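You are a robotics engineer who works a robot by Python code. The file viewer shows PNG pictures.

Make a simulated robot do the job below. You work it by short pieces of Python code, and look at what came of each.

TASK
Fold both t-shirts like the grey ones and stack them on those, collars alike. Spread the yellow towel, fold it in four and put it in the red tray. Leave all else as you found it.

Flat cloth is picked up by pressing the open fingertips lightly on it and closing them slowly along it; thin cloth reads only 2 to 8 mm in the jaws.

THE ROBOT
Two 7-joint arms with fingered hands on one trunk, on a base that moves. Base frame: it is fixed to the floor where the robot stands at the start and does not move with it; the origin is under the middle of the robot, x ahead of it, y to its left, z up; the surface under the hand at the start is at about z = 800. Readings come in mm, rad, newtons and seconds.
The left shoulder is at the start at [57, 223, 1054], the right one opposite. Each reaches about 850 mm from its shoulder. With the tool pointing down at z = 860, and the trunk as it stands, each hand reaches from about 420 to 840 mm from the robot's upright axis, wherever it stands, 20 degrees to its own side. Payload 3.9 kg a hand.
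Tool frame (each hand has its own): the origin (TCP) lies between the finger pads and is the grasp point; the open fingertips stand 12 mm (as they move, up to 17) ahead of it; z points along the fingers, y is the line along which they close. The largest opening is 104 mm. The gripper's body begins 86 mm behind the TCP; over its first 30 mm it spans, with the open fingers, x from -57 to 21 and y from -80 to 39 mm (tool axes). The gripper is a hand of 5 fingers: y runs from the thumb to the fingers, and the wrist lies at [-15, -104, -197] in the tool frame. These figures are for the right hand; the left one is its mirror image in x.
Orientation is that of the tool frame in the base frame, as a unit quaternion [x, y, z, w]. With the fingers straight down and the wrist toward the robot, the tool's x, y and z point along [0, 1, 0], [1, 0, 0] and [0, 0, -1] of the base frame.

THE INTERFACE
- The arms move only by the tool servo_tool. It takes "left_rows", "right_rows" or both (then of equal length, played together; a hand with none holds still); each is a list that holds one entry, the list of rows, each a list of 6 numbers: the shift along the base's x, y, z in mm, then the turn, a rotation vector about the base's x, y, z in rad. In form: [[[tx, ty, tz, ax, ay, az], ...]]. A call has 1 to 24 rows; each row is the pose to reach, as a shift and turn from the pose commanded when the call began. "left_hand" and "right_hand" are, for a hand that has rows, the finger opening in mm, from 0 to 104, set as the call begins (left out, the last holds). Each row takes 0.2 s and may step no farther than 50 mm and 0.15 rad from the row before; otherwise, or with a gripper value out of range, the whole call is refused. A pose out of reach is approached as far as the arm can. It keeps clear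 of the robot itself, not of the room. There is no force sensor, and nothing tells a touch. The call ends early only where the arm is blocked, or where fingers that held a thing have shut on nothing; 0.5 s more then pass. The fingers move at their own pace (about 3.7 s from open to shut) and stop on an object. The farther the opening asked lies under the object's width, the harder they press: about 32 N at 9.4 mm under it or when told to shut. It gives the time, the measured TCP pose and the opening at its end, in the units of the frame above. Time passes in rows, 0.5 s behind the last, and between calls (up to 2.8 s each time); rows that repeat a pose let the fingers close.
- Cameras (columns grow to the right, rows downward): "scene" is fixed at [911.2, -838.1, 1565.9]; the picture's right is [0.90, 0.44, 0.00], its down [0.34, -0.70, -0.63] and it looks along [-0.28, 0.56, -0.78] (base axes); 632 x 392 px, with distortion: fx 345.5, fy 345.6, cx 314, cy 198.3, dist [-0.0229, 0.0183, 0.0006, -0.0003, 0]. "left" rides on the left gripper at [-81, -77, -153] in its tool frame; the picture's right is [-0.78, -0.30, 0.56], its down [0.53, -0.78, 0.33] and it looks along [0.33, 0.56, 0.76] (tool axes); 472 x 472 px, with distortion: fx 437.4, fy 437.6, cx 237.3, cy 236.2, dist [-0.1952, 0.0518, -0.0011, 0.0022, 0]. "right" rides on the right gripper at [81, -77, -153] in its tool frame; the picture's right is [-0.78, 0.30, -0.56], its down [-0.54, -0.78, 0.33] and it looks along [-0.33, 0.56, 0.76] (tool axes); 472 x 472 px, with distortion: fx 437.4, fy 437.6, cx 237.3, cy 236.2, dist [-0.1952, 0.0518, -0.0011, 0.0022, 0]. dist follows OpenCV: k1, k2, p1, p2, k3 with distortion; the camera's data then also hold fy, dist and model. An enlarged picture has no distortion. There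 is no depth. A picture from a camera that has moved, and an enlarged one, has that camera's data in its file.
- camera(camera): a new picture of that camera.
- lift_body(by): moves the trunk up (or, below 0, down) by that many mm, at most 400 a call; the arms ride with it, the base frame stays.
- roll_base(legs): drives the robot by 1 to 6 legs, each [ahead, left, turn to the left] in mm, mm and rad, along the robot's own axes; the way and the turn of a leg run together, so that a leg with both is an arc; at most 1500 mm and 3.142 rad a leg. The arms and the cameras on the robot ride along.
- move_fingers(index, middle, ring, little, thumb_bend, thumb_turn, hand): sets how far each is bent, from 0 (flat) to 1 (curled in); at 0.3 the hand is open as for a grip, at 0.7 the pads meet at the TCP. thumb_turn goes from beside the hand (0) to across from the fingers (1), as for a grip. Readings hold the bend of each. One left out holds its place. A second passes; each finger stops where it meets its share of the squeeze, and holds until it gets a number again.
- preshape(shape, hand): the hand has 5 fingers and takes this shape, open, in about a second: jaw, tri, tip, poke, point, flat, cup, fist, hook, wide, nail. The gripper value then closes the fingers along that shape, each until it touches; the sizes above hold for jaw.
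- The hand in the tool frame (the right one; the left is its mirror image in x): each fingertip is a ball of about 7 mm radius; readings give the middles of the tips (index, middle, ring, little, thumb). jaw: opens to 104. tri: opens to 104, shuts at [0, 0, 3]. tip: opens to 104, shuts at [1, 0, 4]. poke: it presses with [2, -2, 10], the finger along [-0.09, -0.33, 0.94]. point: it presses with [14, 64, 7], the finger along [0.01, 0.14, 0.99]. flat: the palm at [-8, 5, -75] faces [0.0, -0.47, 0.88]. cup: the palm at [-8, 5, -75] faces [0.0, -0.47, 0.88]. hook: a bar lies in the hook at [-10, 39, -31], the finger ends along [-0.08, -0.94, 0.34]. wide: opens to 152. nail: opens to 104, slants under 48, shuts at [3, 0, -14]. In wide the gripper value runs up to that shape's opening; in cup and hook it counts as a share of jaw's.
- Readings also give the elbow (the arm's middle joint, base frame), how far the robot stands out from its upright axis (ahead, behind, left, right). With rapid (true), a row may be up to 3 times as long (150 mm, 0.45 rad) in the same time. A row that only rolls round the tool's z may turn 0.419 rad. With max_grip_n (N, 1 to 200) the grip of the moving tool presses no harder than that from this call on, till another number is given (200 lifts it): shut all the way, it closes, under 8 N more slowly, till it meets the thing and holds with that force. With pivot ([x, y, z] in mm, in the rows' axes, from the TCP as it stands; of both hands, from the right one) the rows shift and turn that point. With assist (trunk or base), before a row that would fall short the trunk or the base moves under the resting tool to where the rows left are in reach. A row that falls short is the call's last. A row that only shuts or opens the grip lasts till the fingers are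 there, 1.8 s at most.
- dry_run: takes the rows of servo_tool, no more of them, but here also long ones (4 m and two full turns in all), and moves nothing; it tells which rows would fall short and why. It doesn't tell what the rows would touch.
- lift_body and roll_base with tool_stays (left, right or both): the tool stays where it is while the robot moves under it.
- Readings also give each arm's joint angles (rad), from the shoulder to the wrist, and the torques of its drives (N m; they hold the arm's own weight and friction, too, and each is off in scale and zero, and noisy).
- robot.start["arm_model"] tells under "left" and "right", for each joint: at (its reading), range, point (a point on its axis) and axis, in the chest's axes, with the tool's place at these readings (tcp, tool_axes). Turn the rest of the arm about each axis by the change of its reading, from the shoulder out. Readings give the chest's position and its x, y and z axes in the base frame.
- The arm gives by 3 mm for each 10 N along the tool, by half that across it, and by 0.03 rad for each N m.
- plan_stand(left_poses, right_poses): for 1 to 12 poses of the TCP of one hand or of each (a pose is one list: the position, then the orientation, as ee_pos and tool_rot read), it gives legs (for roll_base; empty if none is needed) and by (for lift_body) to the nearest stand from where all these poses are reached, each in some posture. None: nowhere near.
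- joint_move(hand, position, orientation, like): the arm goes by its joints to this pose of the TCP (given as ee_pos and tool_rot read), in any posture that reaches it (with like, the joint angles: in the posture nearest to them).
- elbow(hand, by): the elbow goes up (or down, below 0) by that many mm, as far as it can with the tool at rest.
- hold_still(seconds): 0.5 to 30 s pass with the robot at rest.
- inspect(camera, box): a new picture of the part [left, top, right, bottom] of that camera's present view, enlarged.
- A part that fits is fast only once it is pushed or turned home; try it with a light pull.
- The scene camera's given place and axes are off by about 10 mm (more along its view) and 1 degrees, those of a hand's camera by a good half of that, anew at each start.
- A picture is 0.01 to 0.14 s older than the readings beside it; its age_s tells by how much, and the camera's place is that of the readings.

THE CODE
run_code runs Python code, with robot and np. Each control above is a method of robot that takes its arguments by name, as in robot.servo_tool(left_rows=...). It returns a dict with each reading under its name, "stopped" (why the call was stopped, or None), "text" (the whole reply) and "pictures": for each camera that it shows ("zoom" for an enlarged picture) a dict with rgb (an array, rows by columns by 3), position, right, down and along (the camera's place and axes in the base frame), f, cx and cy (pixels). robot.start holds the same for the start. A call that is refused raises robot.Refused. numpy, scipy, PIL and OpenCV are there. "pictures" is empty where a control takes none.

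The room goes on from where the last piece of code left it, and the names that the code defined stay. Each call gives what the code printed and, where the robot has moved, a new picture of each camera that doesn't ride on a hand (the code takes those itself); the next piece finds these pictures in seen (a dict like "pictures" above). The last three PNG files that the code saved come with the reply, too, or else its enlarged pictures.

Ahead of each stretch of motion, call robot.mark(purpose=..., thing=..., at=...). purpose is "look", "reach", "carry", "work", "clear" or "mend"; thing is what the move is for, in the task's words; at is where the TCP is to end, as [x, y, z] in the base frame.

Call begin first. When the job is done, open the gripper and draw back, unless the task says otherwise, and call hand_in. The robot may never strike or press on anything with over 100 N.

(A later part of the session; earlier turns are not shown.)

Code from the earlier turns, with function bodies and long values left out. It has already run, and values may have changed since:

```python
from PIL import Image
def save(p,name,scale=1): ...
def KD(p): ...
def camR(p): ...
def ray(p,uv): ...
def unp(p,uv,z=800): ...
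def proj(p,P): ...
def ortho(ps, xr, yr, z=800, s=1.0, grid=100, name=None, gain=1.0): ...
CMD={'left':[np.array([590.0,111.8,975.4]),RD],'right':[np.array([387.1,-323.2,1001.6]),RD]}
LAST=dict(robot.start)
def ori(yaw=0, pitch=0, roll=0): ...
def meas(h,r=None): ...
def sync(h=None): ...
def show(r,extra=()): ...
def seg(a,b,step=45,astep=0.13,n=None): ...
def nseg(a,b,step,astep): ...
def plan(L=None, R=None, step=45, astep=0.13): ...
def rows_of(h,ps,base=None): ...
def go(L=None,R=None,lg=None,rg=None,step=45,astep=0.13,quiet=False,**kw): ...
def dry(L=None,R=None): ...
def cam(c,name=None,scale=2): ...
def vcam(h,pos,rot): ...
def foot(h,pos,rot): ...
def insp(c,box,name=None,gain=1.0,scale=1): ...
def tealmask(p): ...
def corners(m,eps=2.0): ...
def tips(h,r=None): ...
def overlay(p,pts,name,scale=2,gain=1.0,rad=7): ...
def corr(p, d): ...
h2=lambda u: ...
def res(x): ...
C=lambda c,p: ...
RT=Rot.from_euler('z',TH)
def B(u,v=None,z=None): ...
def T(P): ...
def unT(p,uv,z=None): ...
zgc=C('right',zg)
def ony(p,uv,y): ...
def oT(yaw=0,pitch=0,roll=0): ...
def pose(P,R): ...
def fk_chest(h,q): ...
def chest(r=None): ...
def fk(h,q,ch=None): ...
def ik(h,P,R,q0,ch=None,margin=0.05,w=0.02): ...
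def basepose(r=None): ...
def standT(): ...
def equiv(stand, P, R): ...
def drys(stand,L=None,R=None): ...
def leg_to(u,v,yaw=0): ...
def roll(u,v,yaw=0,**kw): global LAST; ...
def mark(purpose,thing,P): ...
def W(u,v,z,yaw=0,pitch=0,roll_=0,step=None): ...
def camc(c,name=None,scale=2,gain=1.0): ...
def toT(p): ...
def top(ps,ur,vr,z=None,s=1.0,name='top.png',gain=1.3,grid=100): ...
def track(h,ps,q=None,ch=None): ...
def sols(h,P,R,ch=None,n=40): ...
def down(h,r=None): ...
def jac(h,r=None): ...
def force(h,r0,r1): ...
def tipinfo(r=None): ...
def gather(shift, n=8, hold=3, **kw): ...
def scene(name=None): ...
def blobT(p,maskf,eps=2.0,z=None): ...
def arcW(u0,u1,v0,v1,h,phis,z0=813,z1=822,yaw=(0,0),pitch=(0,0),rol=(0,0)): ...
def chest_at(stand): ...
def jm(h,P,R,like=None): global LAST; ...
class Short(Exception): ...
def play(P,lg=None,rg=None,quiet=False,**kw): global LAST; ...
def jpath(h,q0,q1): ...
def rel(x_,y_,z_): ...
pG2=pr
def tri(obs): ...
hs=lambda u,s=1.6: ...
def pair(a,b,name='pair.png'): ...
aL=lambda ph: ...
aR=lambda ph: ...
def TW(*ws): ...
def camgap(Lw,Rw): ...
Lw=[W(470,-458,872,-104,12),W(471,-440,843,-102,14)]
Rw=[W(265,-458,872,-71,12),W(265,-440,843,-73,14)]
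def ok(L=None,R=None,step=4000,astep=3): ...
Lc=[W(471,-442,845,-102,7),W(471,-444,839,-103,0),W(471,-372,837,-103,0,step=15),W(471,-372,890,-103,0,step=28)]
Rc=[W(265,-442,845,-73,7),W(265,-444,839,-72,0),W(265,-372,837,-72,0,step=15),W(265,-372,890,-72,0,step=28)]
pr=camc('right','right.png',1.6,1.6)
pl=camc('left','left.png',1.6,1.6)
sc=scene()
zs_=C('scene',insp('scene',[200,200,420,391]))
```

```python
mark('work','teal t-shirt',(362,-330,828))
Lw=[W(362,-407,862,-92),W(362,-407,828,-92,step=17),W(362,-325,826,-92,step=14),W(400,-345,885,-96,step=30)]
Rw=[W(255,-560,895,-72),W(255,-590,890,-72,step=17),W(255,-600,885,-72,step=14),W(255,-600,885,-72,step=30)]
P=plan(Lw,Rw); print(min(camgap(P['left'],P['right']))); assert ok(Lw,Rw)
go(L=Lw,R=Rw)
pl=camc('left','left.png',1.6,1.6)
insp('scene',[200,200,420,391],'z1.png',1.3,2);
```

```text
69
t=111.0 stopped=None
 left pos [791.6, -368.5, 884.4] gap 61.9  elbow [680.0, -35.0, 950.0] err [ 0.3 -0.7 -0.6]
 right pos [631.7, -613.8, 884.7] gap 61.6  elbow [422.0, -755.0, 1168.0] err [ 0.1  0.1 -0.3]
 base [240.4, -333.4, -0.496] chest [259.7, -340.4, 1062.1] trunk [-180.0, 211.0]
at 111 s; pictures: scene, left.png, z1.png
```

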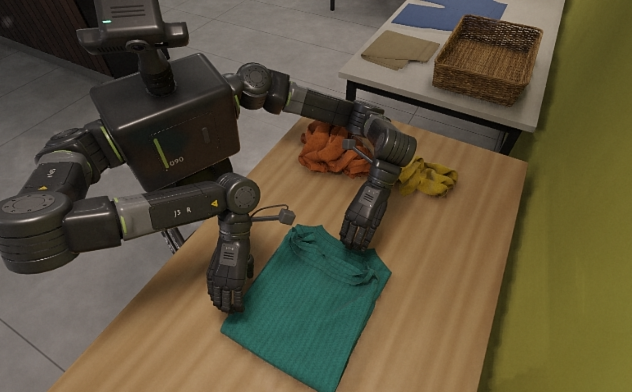

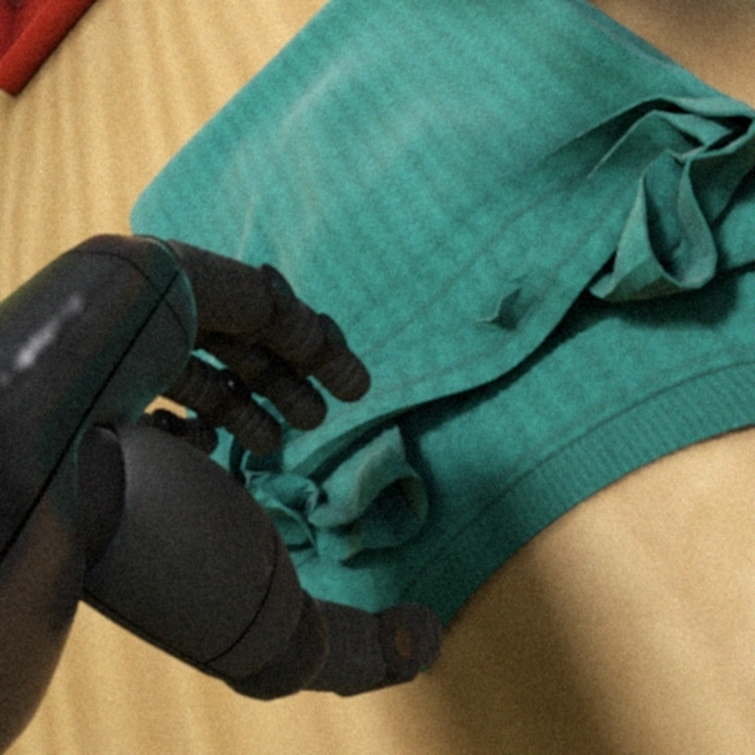

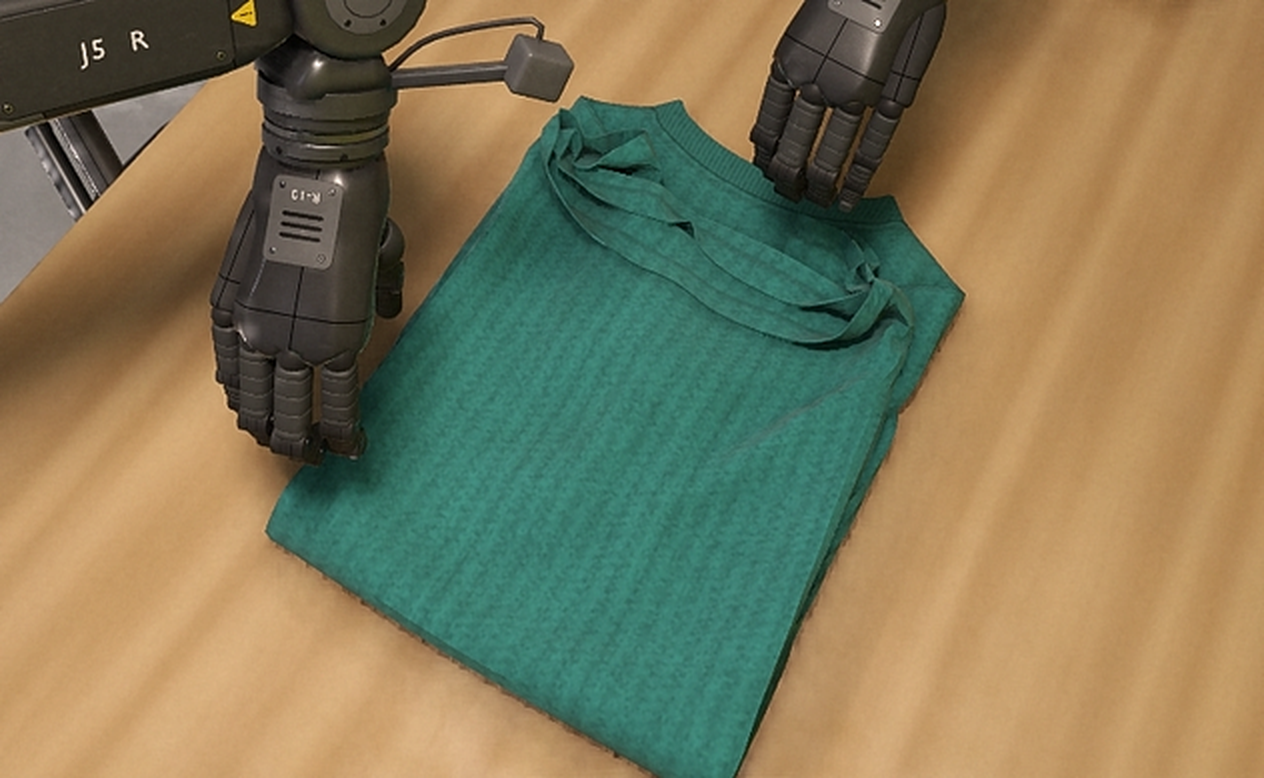

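```python
a=top([pG2],(-30,450),(-1560,-1120),s=1.5,grid=50,z=828,name=None,gain=2); b=top([zgc],(-30,450),(-1560,-1120),s=1.5,grid=50,z=828,name=None,gain=2)
Image.fromarray(np.hstack([a,b])).save('top.png')
stB=(-150,-455,-27)
drys(stB,L=TW(W(478,-658,870,-100),W(478,-658,812,-100,-5),W(450,-580,1045,-100,15)),R=TW(W(256,-658,870,-76),W(256,-658,812,-76,-5),W(228,-580,1045,-76,15)))
```

```text
(-150, -455, -27) every row is in reach
at 111 s; pictures: scene, top.png
```

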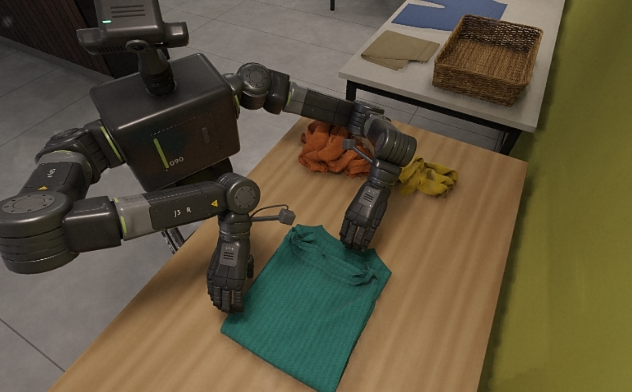

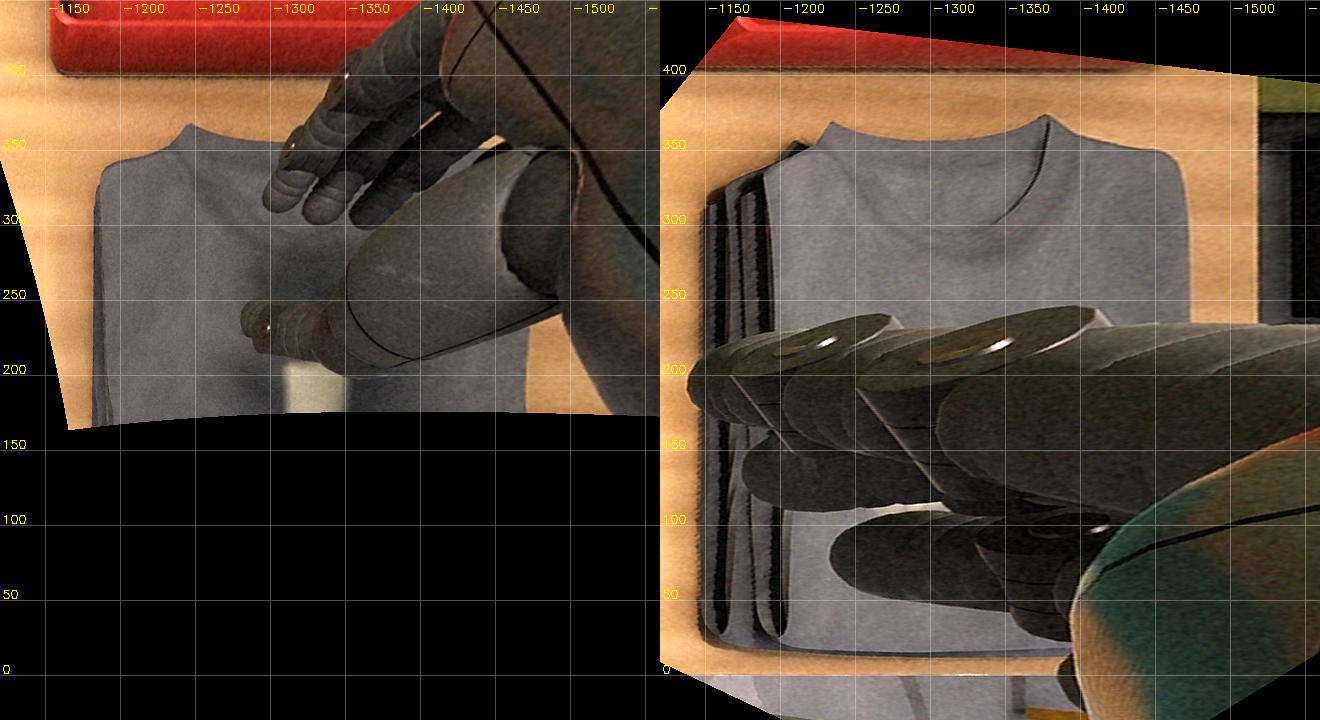

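```python
def safe(Lw,Rw,g=80,**k):
    P=plan(Lw,Rw); m=min(camgap(P['left'],P['right']))
    d=min(np.linalg.norm((a[0]+a[1].apply([15,-104,-197]))-(b[0]+b[1].apply([-15,-104,-197]))) for a,b in zip(P['left'],P['right']))
    if m<g or d<170: print('too near',m,d); return False
    return ok(Lw,Rw,**k)
mark('reach','teal t-shirt',(478,-658,812))
r=roll(*stB); assert not r['stopped']
Lw=[W(478,-658,865,-100,-4)];Rw=[W(256,-658,865,-76,-4)]
assert safe(Lw,Rw)
go(L=Lw,R=Rw,lg=52,rg=52)
pr=camc('right');pl=camc('left')
overlay(pl,down('left'),'left.png',1.6,1.6);overlay(pr,down('right'),'right.png',1.6,1.6);pair('left.png','right.png')
print(T(tips('left')).round(),T(tips('right')).round())
```

```text
t=113.2 stopped=None
 left pos [785.9, -498.4, 884.7] gap 61.9  elbow [687.0, -161.0, 950.0] err [0. 0. 0.]
 right pos [617.8, -738.2, 885.0] gap 61.6  elbow [403.0, -872.0, 1168.0] err [0. 0. 0.]
 base [238.8, -442.4, -0.53] chest [255.8, -451.7, 1062.1] trunk [-180.0, 211.0]
stand (array([-147.2, -451.8]), np.float64(-27.01))
t=114.7 stopped=None
 left pos [850.5, -685.8, 865.0] gap 51.8  elbow [708.0, -369.0, 987.0] err [-0.4 -1.   0. ]
 right pos [628.5, -673.0, 864.6] gap 51.8  elbow [440.0, -835.0, 1148.0] err [-0.7 -1.2 -0.4]
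 base [238.7, -442.4, -0.53] chest [256.2, -453.5, 1062.1] trunk [-180.0, 211.0]
[[ 467. -690.  859.]
 [ 483. -693.  859.]
 [ 499. -695.  861.]
 [ 514. -703.  874.]
 [ 483. -627.  864.]] [[ 269. -690.  858.]
 [ 253. -694.  859.]
 [ 237. -698.  861.]
 [ 224. -705.  875.]
 [ 247. -628.  864.]]
at 115 s; pictures: scene, left.png, right.png, pair.png
```

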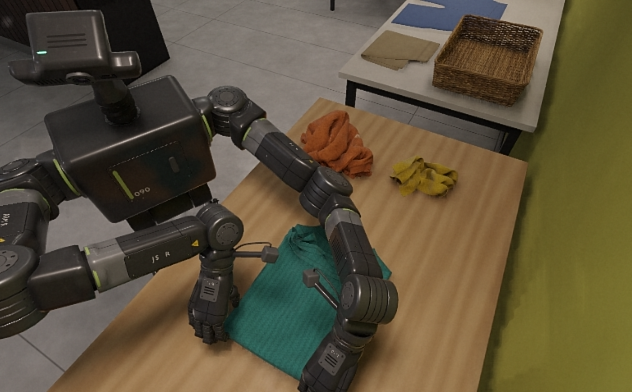

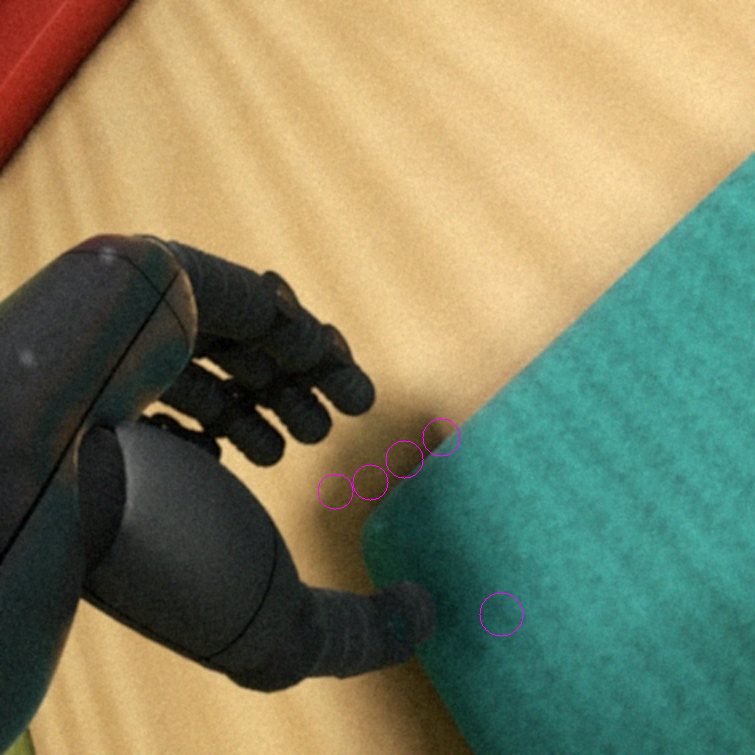

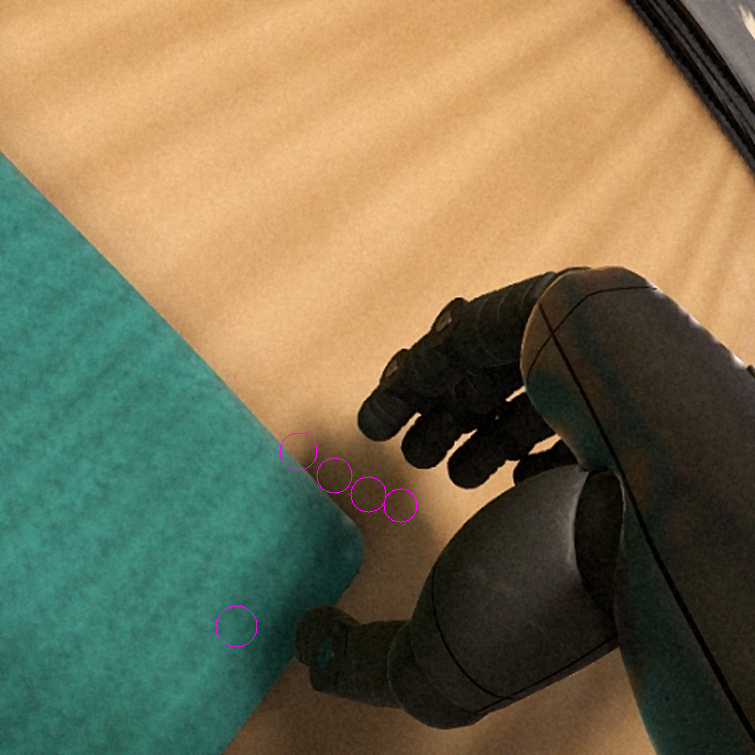

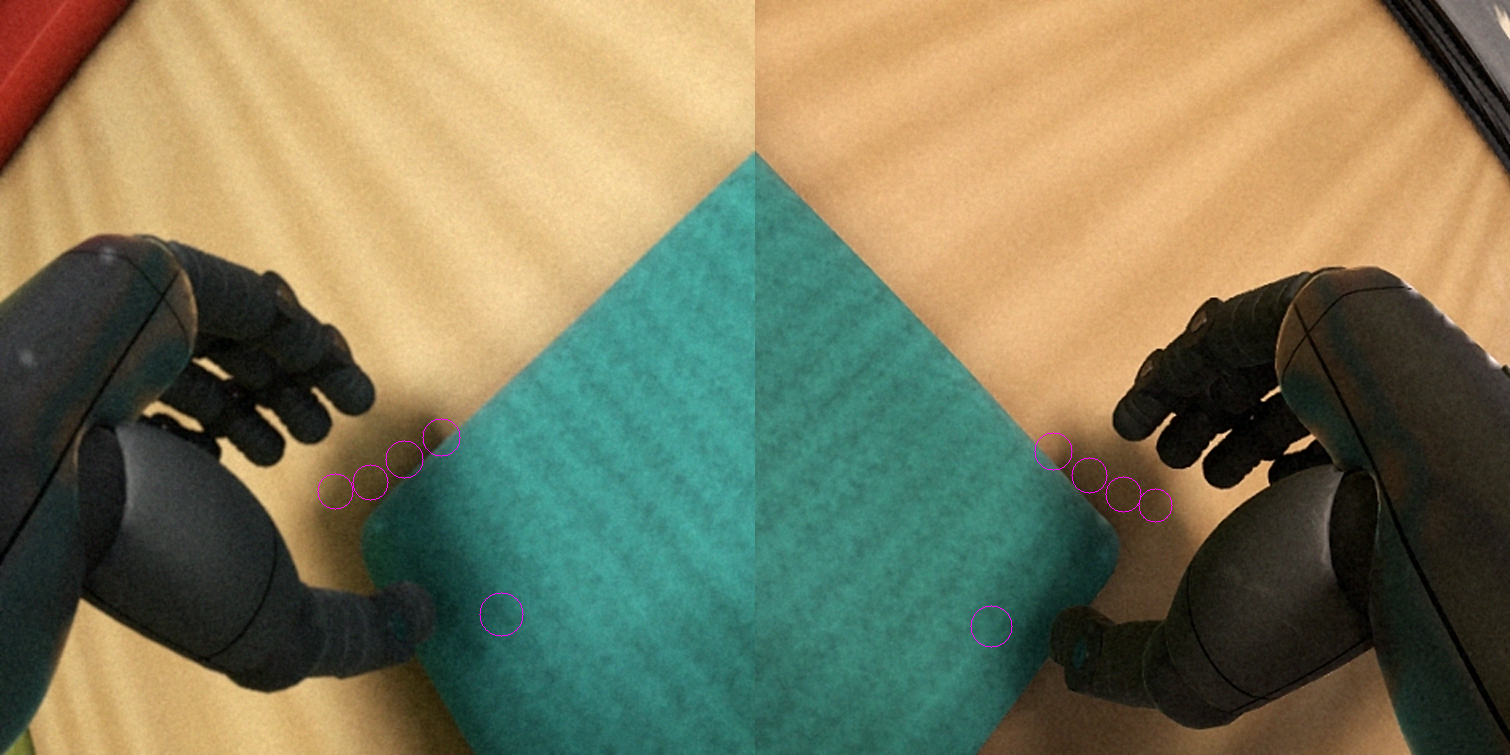

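```python
Lw=[W(475,-659,830,-101,-5),W(475,-659,812,-101,-5,step=6)];Rw=[W(259,-659,830,-75,-5),W(259,-659,812,-75,-5,step=6)]
assert safe(Lw,Rw)
go(L=Lw,R=Rw,step=20,quiet=True); tipinfo()
mark('carry','teal t-shirt',(200,-1330,1190))
# close with a shift straight along the shirt, so that the hands keep their spacing
P={h:[(CMD[h][0]+RT.apply([0,20*min(1,(i+1)/8),0]),CMD[h][1]) for i in range(12)] for h in('left','right')}
play(P,lg=0,rg=0,quiet=True); tipinfo()
Lw=[W(475,-637,830,-101,-3),W(473,-615,900,-101,5,step=24)];Rw=[W(259,-637,830,-75,-3),W(255,-615,900,-75,5,step=24)]
assert safe(Lw,Rw)
go(L=Lw,R=Rw,step=10)
pr=camc('right','right.png',1.6,1.6);pl=camc('left','left.png',1.6,1.6);pair('left.png','right.png')
insp('scene',[170,200,420,391],'z1.png',1.3,2);
```

```text
left tcp [ 474.4 -659.8  814.7] tips z [801.  800.9 803.6 816.2 807.7] bend [0.5, 0.5, 0.5, 0.5, 0.5, 1.0] gap 52.2 tq [17.11, 0.43, 3.42, 1.98, 0.22, 0.21, -0.06]
right tcp [ 258.8 -659.9  814.8] tips z [800.6 802.  803.5 817.3 808.2] bend [0.5, 0.5, 0.5, 0.5, 0.5, 1.0] gap 52.2 tq [11.96, -0.51, 3.66, -1.33, 0.19, -0.23, -0.19]
left tcp [ 474.7 -640.   816.2] tips z [805.5 805.1 808.3 822.7 807.9] bend [0.7, 0.7, 0.71, 0.72, 0.62, 1.0] gap 5.8 tq [14.83, 1.27, 3.23, 1.71, 0.08, 0.26, -0.09]
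right tcp [ 259.2 -639.1  816.7] tips z [804.8 804.5 808.5 820.4 808.2] bend [0.7, 0.7, 0.71, 0.72, 0.64, 1.0] gap 3.6 tq [10.71, -1.27, 2.63, -1.64, 0.07, 0.06, -0.02]
t=120.9 stopped=None
 left pos [848.0, -641.3, 900.3] gap 0.0  elbow [716.0, -309.0, 973.0] err [-0.4  0.3  0.3]
 right pos [630.4, -629.1, 899.7] gap 0.0  elbow [466.0, -786.0, 1144.0] err [-0.3 -0.2 -0.3]
 base [238.7, -442.3, -0.53] chest [255.9, -451.7, 1062.8] trunk [-180.0, 211.0]
at 122 s; pictures: scene, left.png, pair.png, z1.png
```

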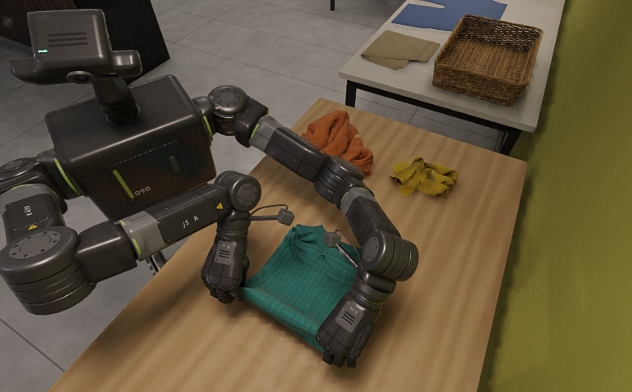

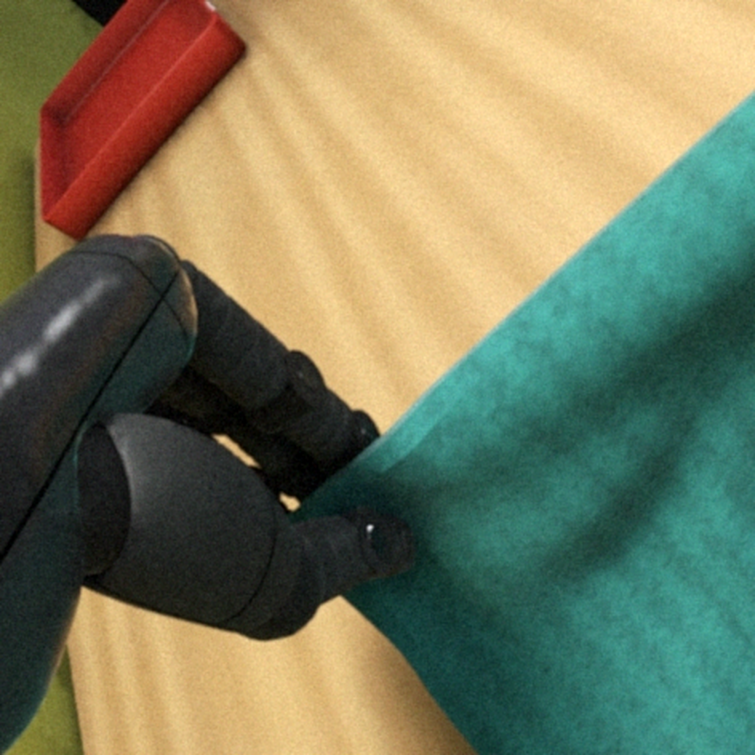

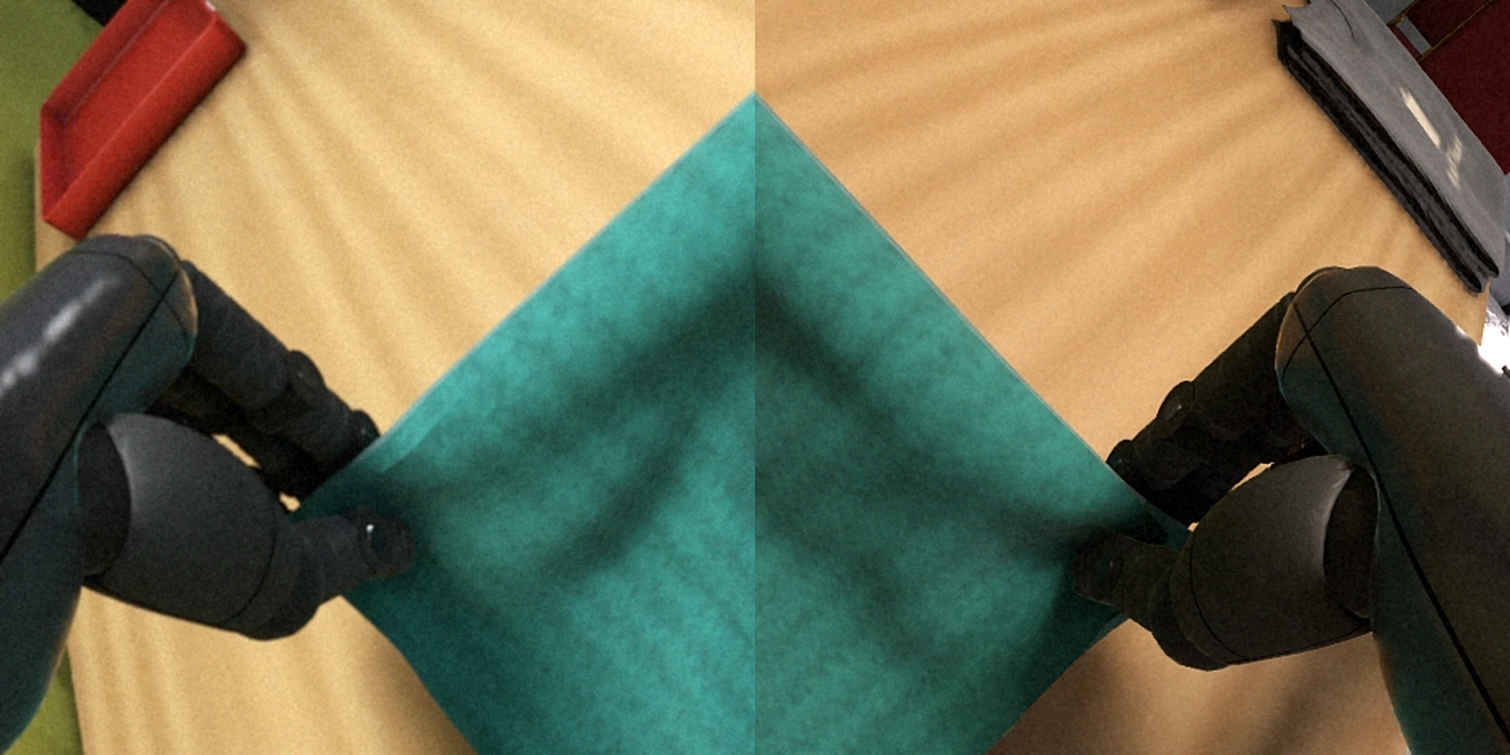

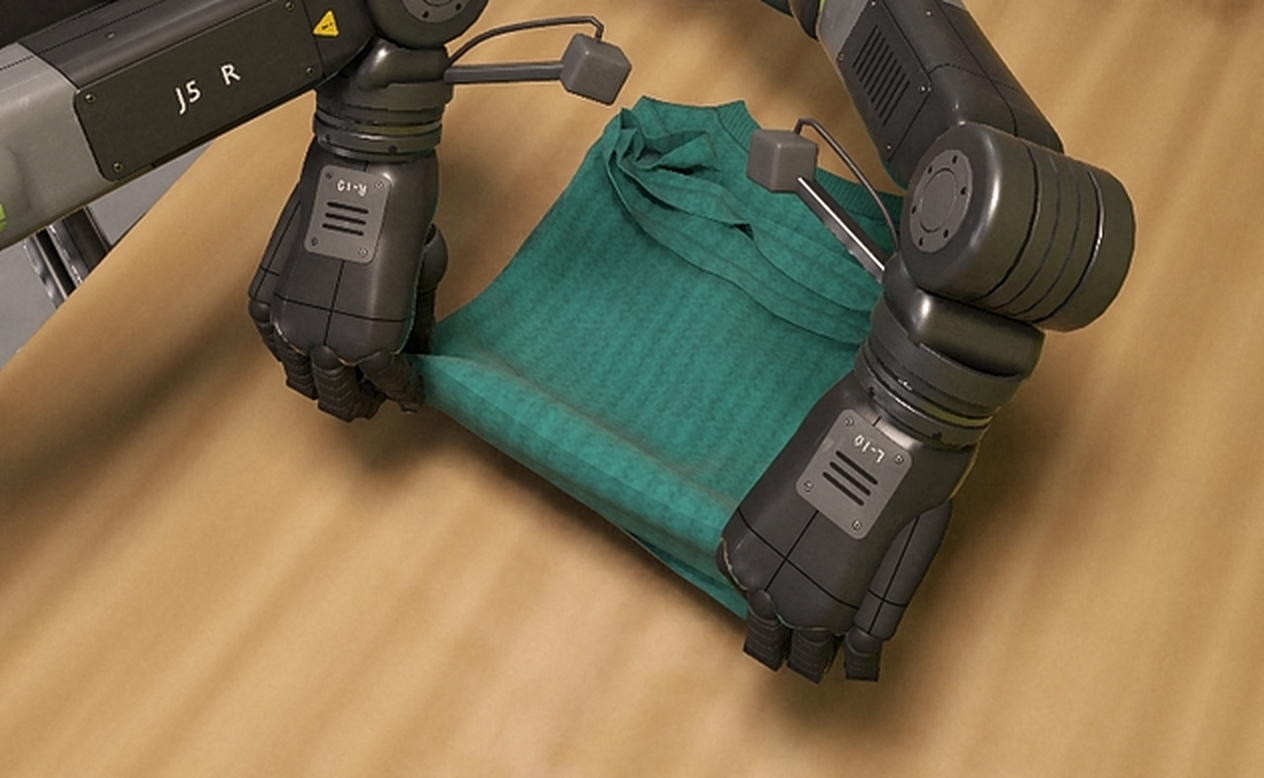

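```python
def PW(u,v,z,psi,half,pitch=0,toe=(-11,15),step=None,dz=0):
    n=np.array([-np.sin(np.radians(psi)),np.cos(np.radians(psi))])
    return W(u+half*n[0],v+half*n[1],z+dz,psi+toe[0],pitch,step=step),W(u-half*n[0],v-half*n[1],z-dz,psi+toe[1],pitch,step=step)
def unzip(ws): return [w[0] for w in ws],[w[1] for w in ws]
def lift(by,**kw):
    global LAST
    r=robot.lift_body(by=by,**kw); LAST=r; sync(); show(r,['chest axes']); print([T(CMD[h][0]).round(1) for h in CMD]); return r
Lw,Rw=unzip([PW(362,-585,970,-90,109,10),PW(355,-560,1050,-88,109,15)])
assert safe(Lw,Rw)
go(L=Lw,R=Rw,step=25)
lift(150)
pr=camc('right','right.png',1.6,1.6);pl=camc('left','left.png',1.6,1.6);pair('left.png','right.png')
insp('scene',[100,60,420,300],'z1.png',1.3,2);
```

```text
t=124.5 stopped=None
 left pos [842.6, -582.8, 1049.6] gap 0.0  elbow [726.0, -271.0, 1021.0] err [-0.2 -0.4 -0.4]
 right pos [625.0, -577.6, 1049.1] gap 0.0  elbow [421.0, -690.0, 1272.0] err [ 0.2 -0.4 -0.9]
 base [238.7, -442.3, -0.53] chest [256.2, -451.4, 1062.6] trunk [-180.0, 211.0]
t=127.0 stopped=None
 left pos [844.1, -582.3, 1199.0] gap 0.0  elbow [687.0, -308.0, 1180.0] err [0. 0. 0.]
 right pos [626.5, -577.0, 1199.0] gap 0.0  elbow [402.0, -681.0, 1408.0] err [0. 0. 0.]
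 base [238.8, -442.4, -0.53] chest [220.8, -430.1, 1215.3] trunk [-330.0, 61.0]
 chest axes [[0.8626, -0.5055, -0.0175], [0.5056, 0.8628, -0.0021], [0.0161, -0.0071, 0.9998]]
[array([ 465.3, -556. , 1199. ]), array([ 247.7, -563.5, 1199. ])]
at 128 s; pictures: scene, left.png, pair.png, z1.png
```

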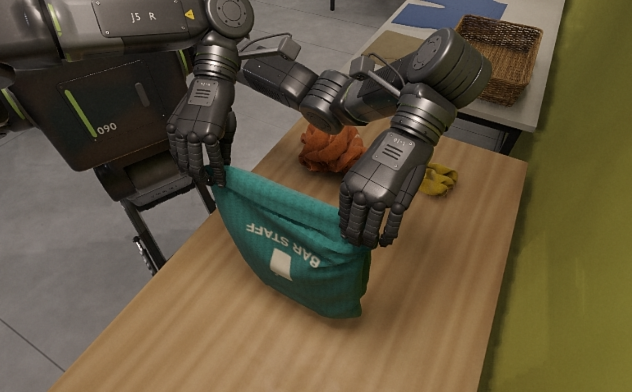

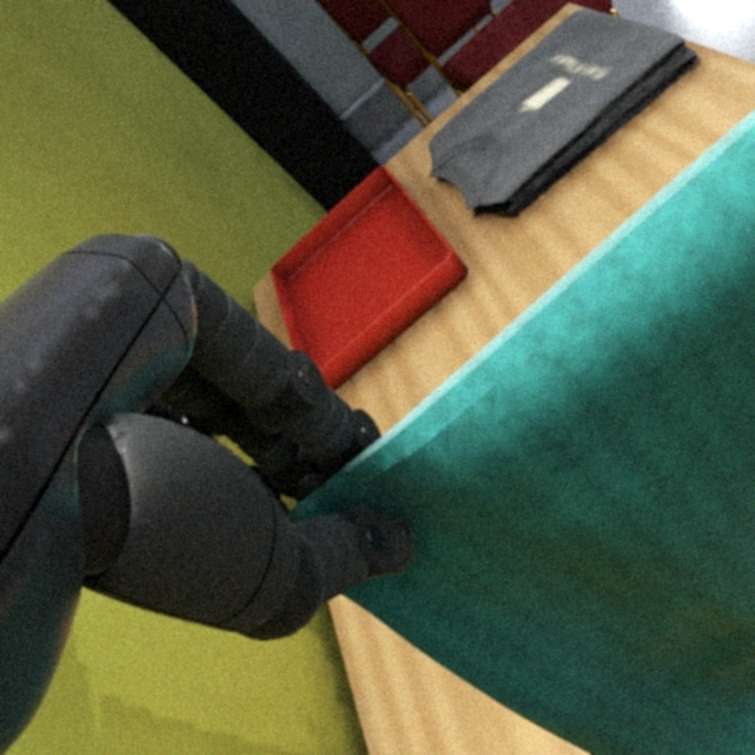

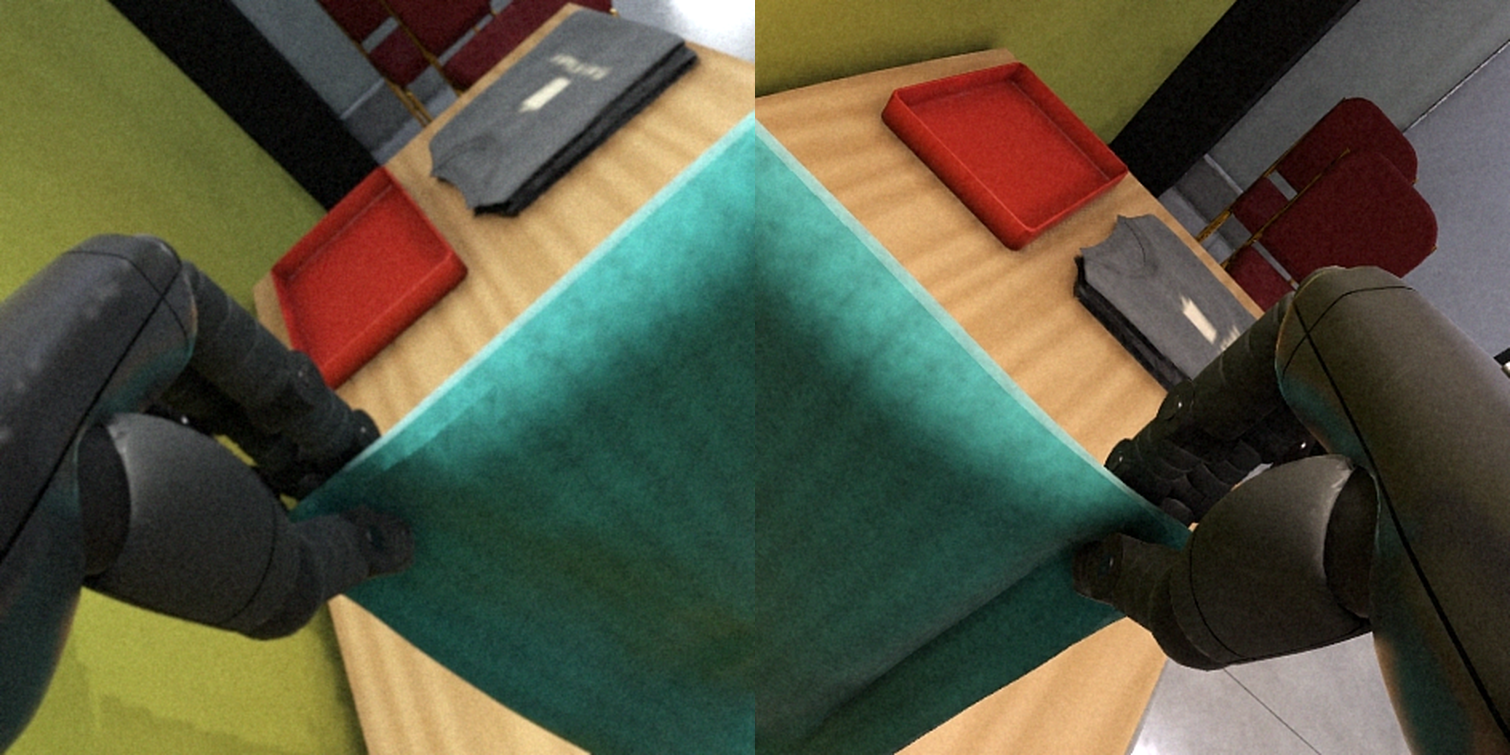

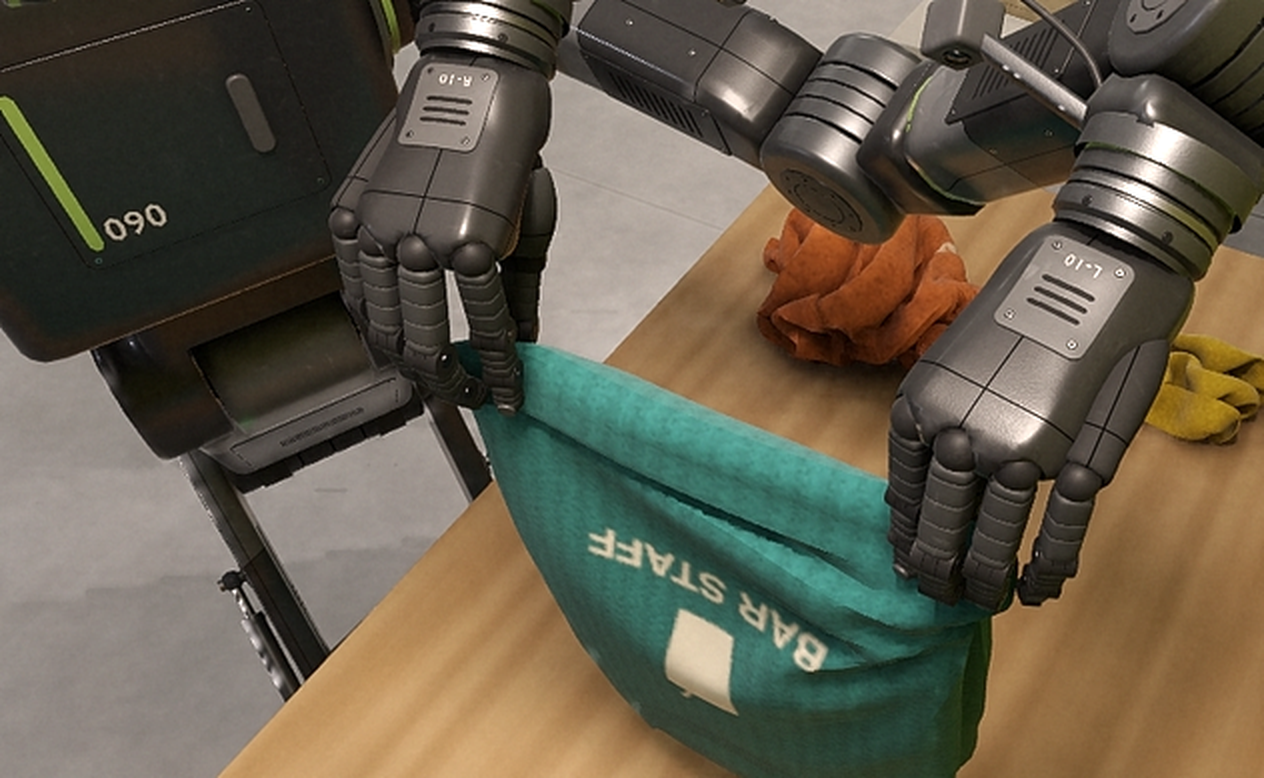

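```python
zb=C('scene',insp('scene',[200,160,400,330],'z1.png',1.4,2))
def onv(p,uv,v):
    q=toT(p); d=ray(q,uv);o=q['position'];return o+d*((v-o[1])/d[:,1])[:,None]
sc=scene()
print(onv(sc,[(358,316),(330,318),(300,303),(262,283)],-560).round())
s,a=standT(); print(s,a)
stC=(-385,-1329,0)
lay=[PW(365,-1329,1200,0,109,15),PW(365,-1329,1165,0,109,15),PW(300,-1329,1110,0,109,20),PW(200,-1329,1010,0,109,28),PW(110,-1329,920,0,109,35),PW(55,-1329,858,0,109,40)]
Lw,Rw=unzip(lay); drys(stC,L=TW(*Lw),R=TW(*Rw))
```

```text
[[ 496. -560.  953.]
 [ 440. -560.  872.]
 [ 368. -560.  867.]
 [ 270. -560.  865.]]
[-147.2 -451.8] -27.01
(-385, -1329, 0) every row is in reach
at 128 s; pictures: scene, z1.png
```

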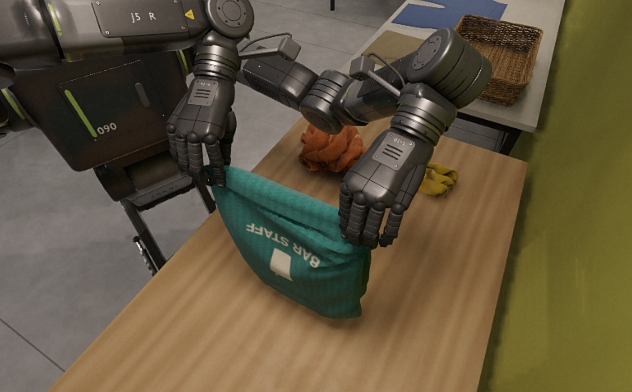

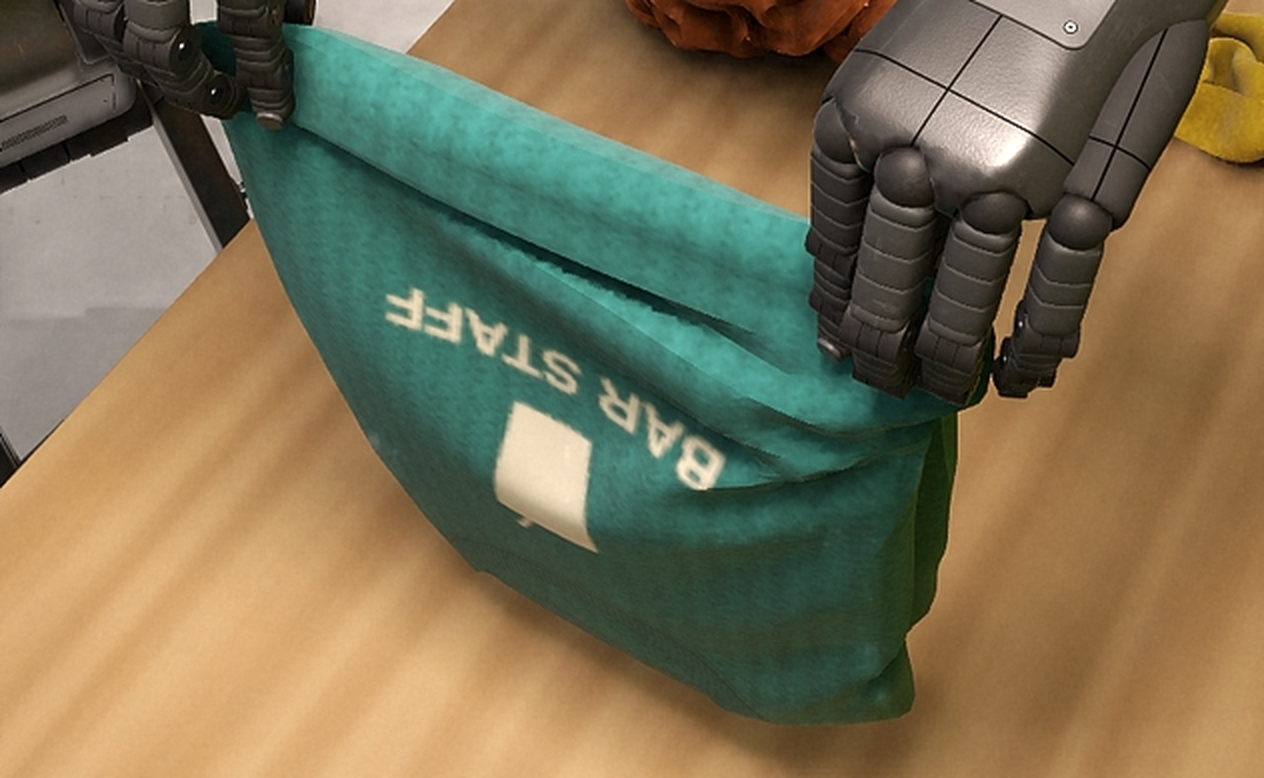

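```python
def relT(x_,y_):
    s,a=standT(); a=np.radians(a); return s[0]+x_*np.cos(a)-y_*np.sin(a),s[1]+x_*np.sin(a)+y_*np.cos(a)
ws=[]
for t in np.linspace(0,1,9)[1:]:
    e=t*t*(3-2*t)
    c=relT(497+(720-497)*e,132*(1-e)); ws.append(PW(c[0],c[1],1199+6*e,-88+61*e,109,15))
Lw,Rw=unzip(ws); assert safe(Lw,Rw)
mark('carry','teal t-shirt',(360,-1329,1205))
go(L=Lw,R=Rw,step=28,astep=0.08)
r=roll(-360,-1329,0); assert not r['stopped']
print([T(CMD[h][0]).round(1) for h in CMD])
pr=camc('right','right.png',1.6,1.6);pl=camc('left','left.png',1.6,1.6);pair('left.png','right.png')
```

```text
t=131.9 stopped=None
 left pos [913.7, -714.3, 1205.9] gap 0.0  elbow [665.0, -391.0, 1205.0] err [-1.4 -2.   0.9]
 right pos [803.7, -901.8, 1205.0] gap 0.0  elbow [352.0, -876.0, 1308.0] err [-1.2 -1.4  0. ]
 base [238.7, -442.4, -0.53] chest [220.6, -433.2, 1216.2] trunk [-330.0, 61.0]
t=137.3 stopped=None
 left pos [699.4, -1233.4, 1205.9] gap 0.0  elbow [333.0, -1055.0, 1205.0] err [0. 0. 0.]
 right pos [684.3, -1451.0, 1205.5] gap 0.0  elbow [268.0, -1629.0, 1308.0] err [0. 0. 0.]
 base [-24.1, -1294.5, -0.066] chest [-46.5, -1290.0, 1216.2] trunk [-330.0, 61.0]
stand (array([ -359.8, -1317.8]), np.float64(-0.43))
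[array([  358.9, -1214.5,  1205.9]), array([  356.5, -1432.6,  1205.5])]
at 138 s; pictures: scene, right.png, left.png, pair.png
```

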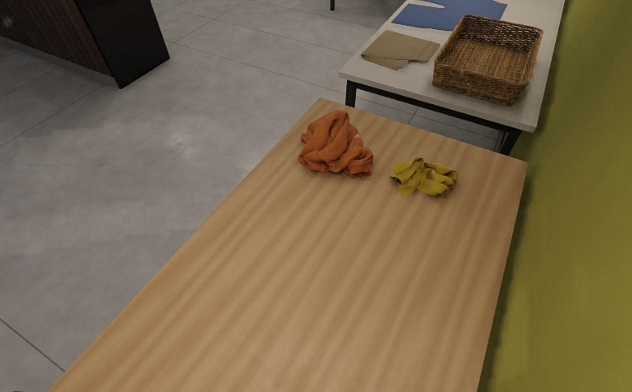

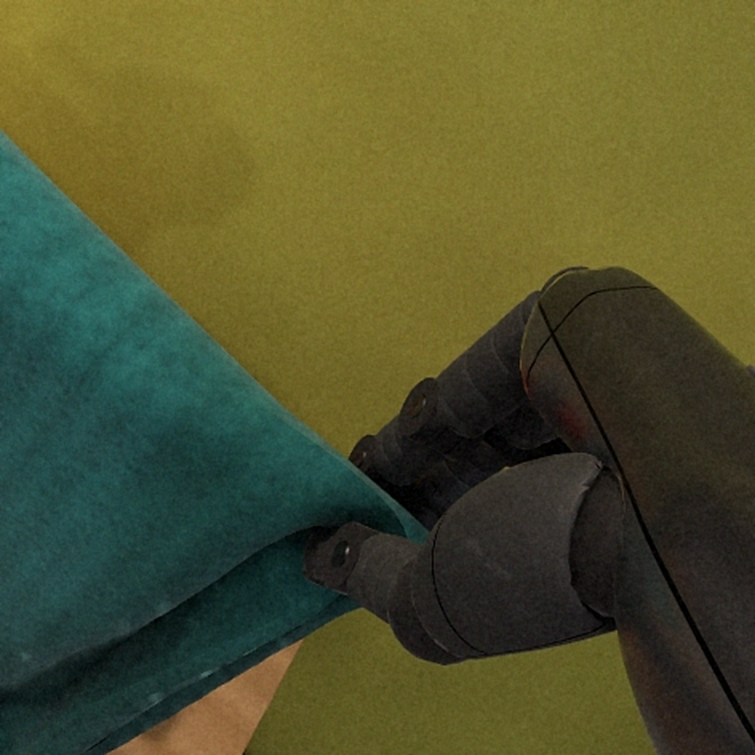

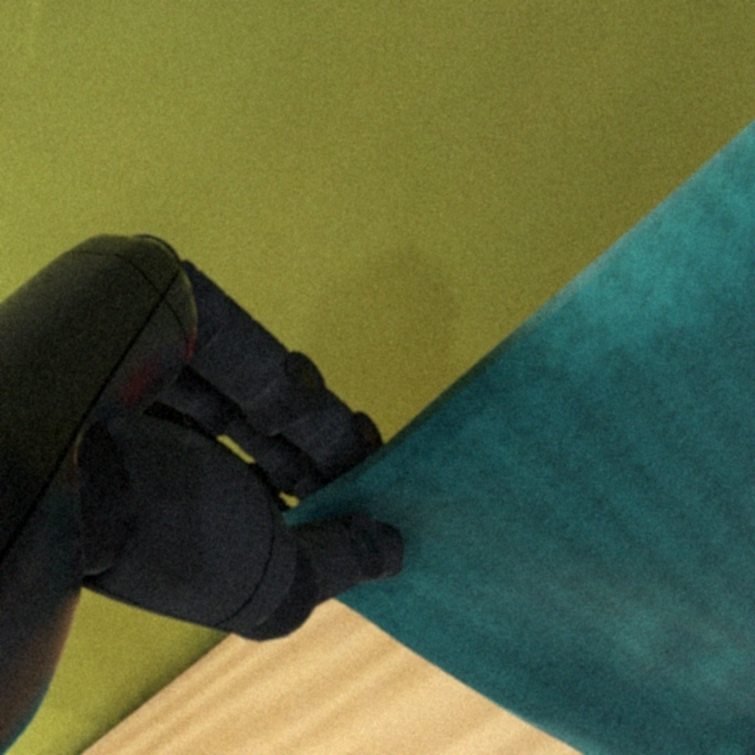

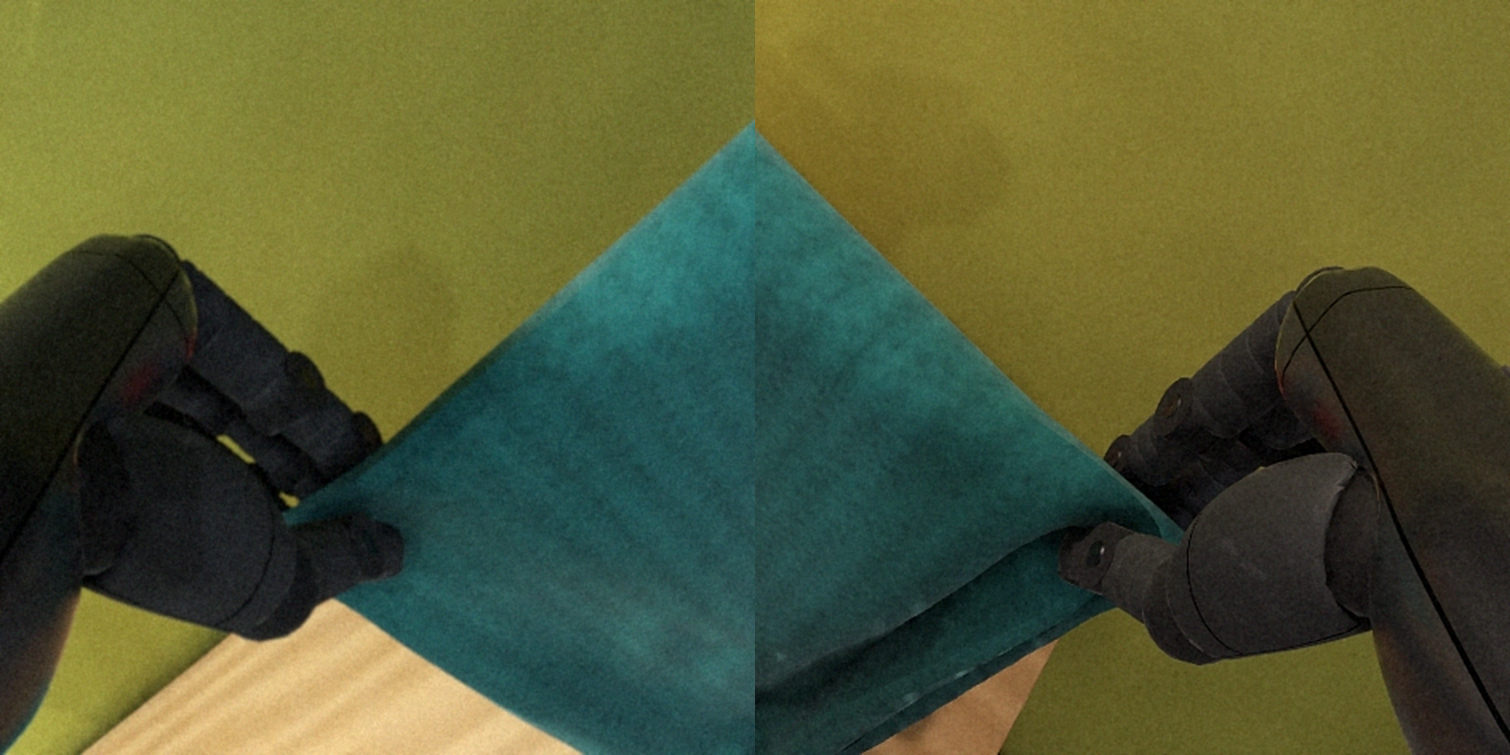

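```python
vc=lambda u:-1326-0.018*(375-u)
lay=[PW(392,vc(392),1200,1,109,18),PW(395,vc(395),1163,1,109,18),PW(368,vc(368),1150,1,109,18),PW(300,vc(300),1088,1,109,20),PW(200,vc(200),990,1,109,24),PW(125,vc(125),915,1,109,28),PW(85,vc(85),880,1,109,30)]
Lw,Rw=unzip(lay); assert safe(Lw,Rw)
mark('carry','teal t-shirt',(55,-1330,856))
go(L=Lw,R=Rw,step=22)
pr=camc('right','right.png',1.6,1.8);pl=camc('left','left.png',1.6,1.8);pair('left.png','right.png')
a=top([pr],(-30,520),(-1560,-1120),s=1.5,grid=50,z=845,name=None,gain=2); b=top([pl],(-30,520),(-1560,-1120),s=1.5,grid=50,z=845,name=None,gain=2)
Image.fromarray(np.hstack([b,a])).save('top.png')
```

```text
t=146.0 stopped=None
 left pos [423.4, -1225.3, 879.9] gap 0.0  elbow [89.0, -912.0, 941.0] err [-0.2 -0.3 -0.1]
 right pos [414.3, -1443.3, 879.6] gap 0.0  elbow [145.0, -1771.0, 1101.0] err [-0.4 -0.5 -0.4]
 base [-24.1, -1294.5, -0.066] chest [-50.0, -1290.8, 1216.3] trunk [-330.0, 61.0]
at 146 s; pictures: scene, left.png, pair.png, top.png
```

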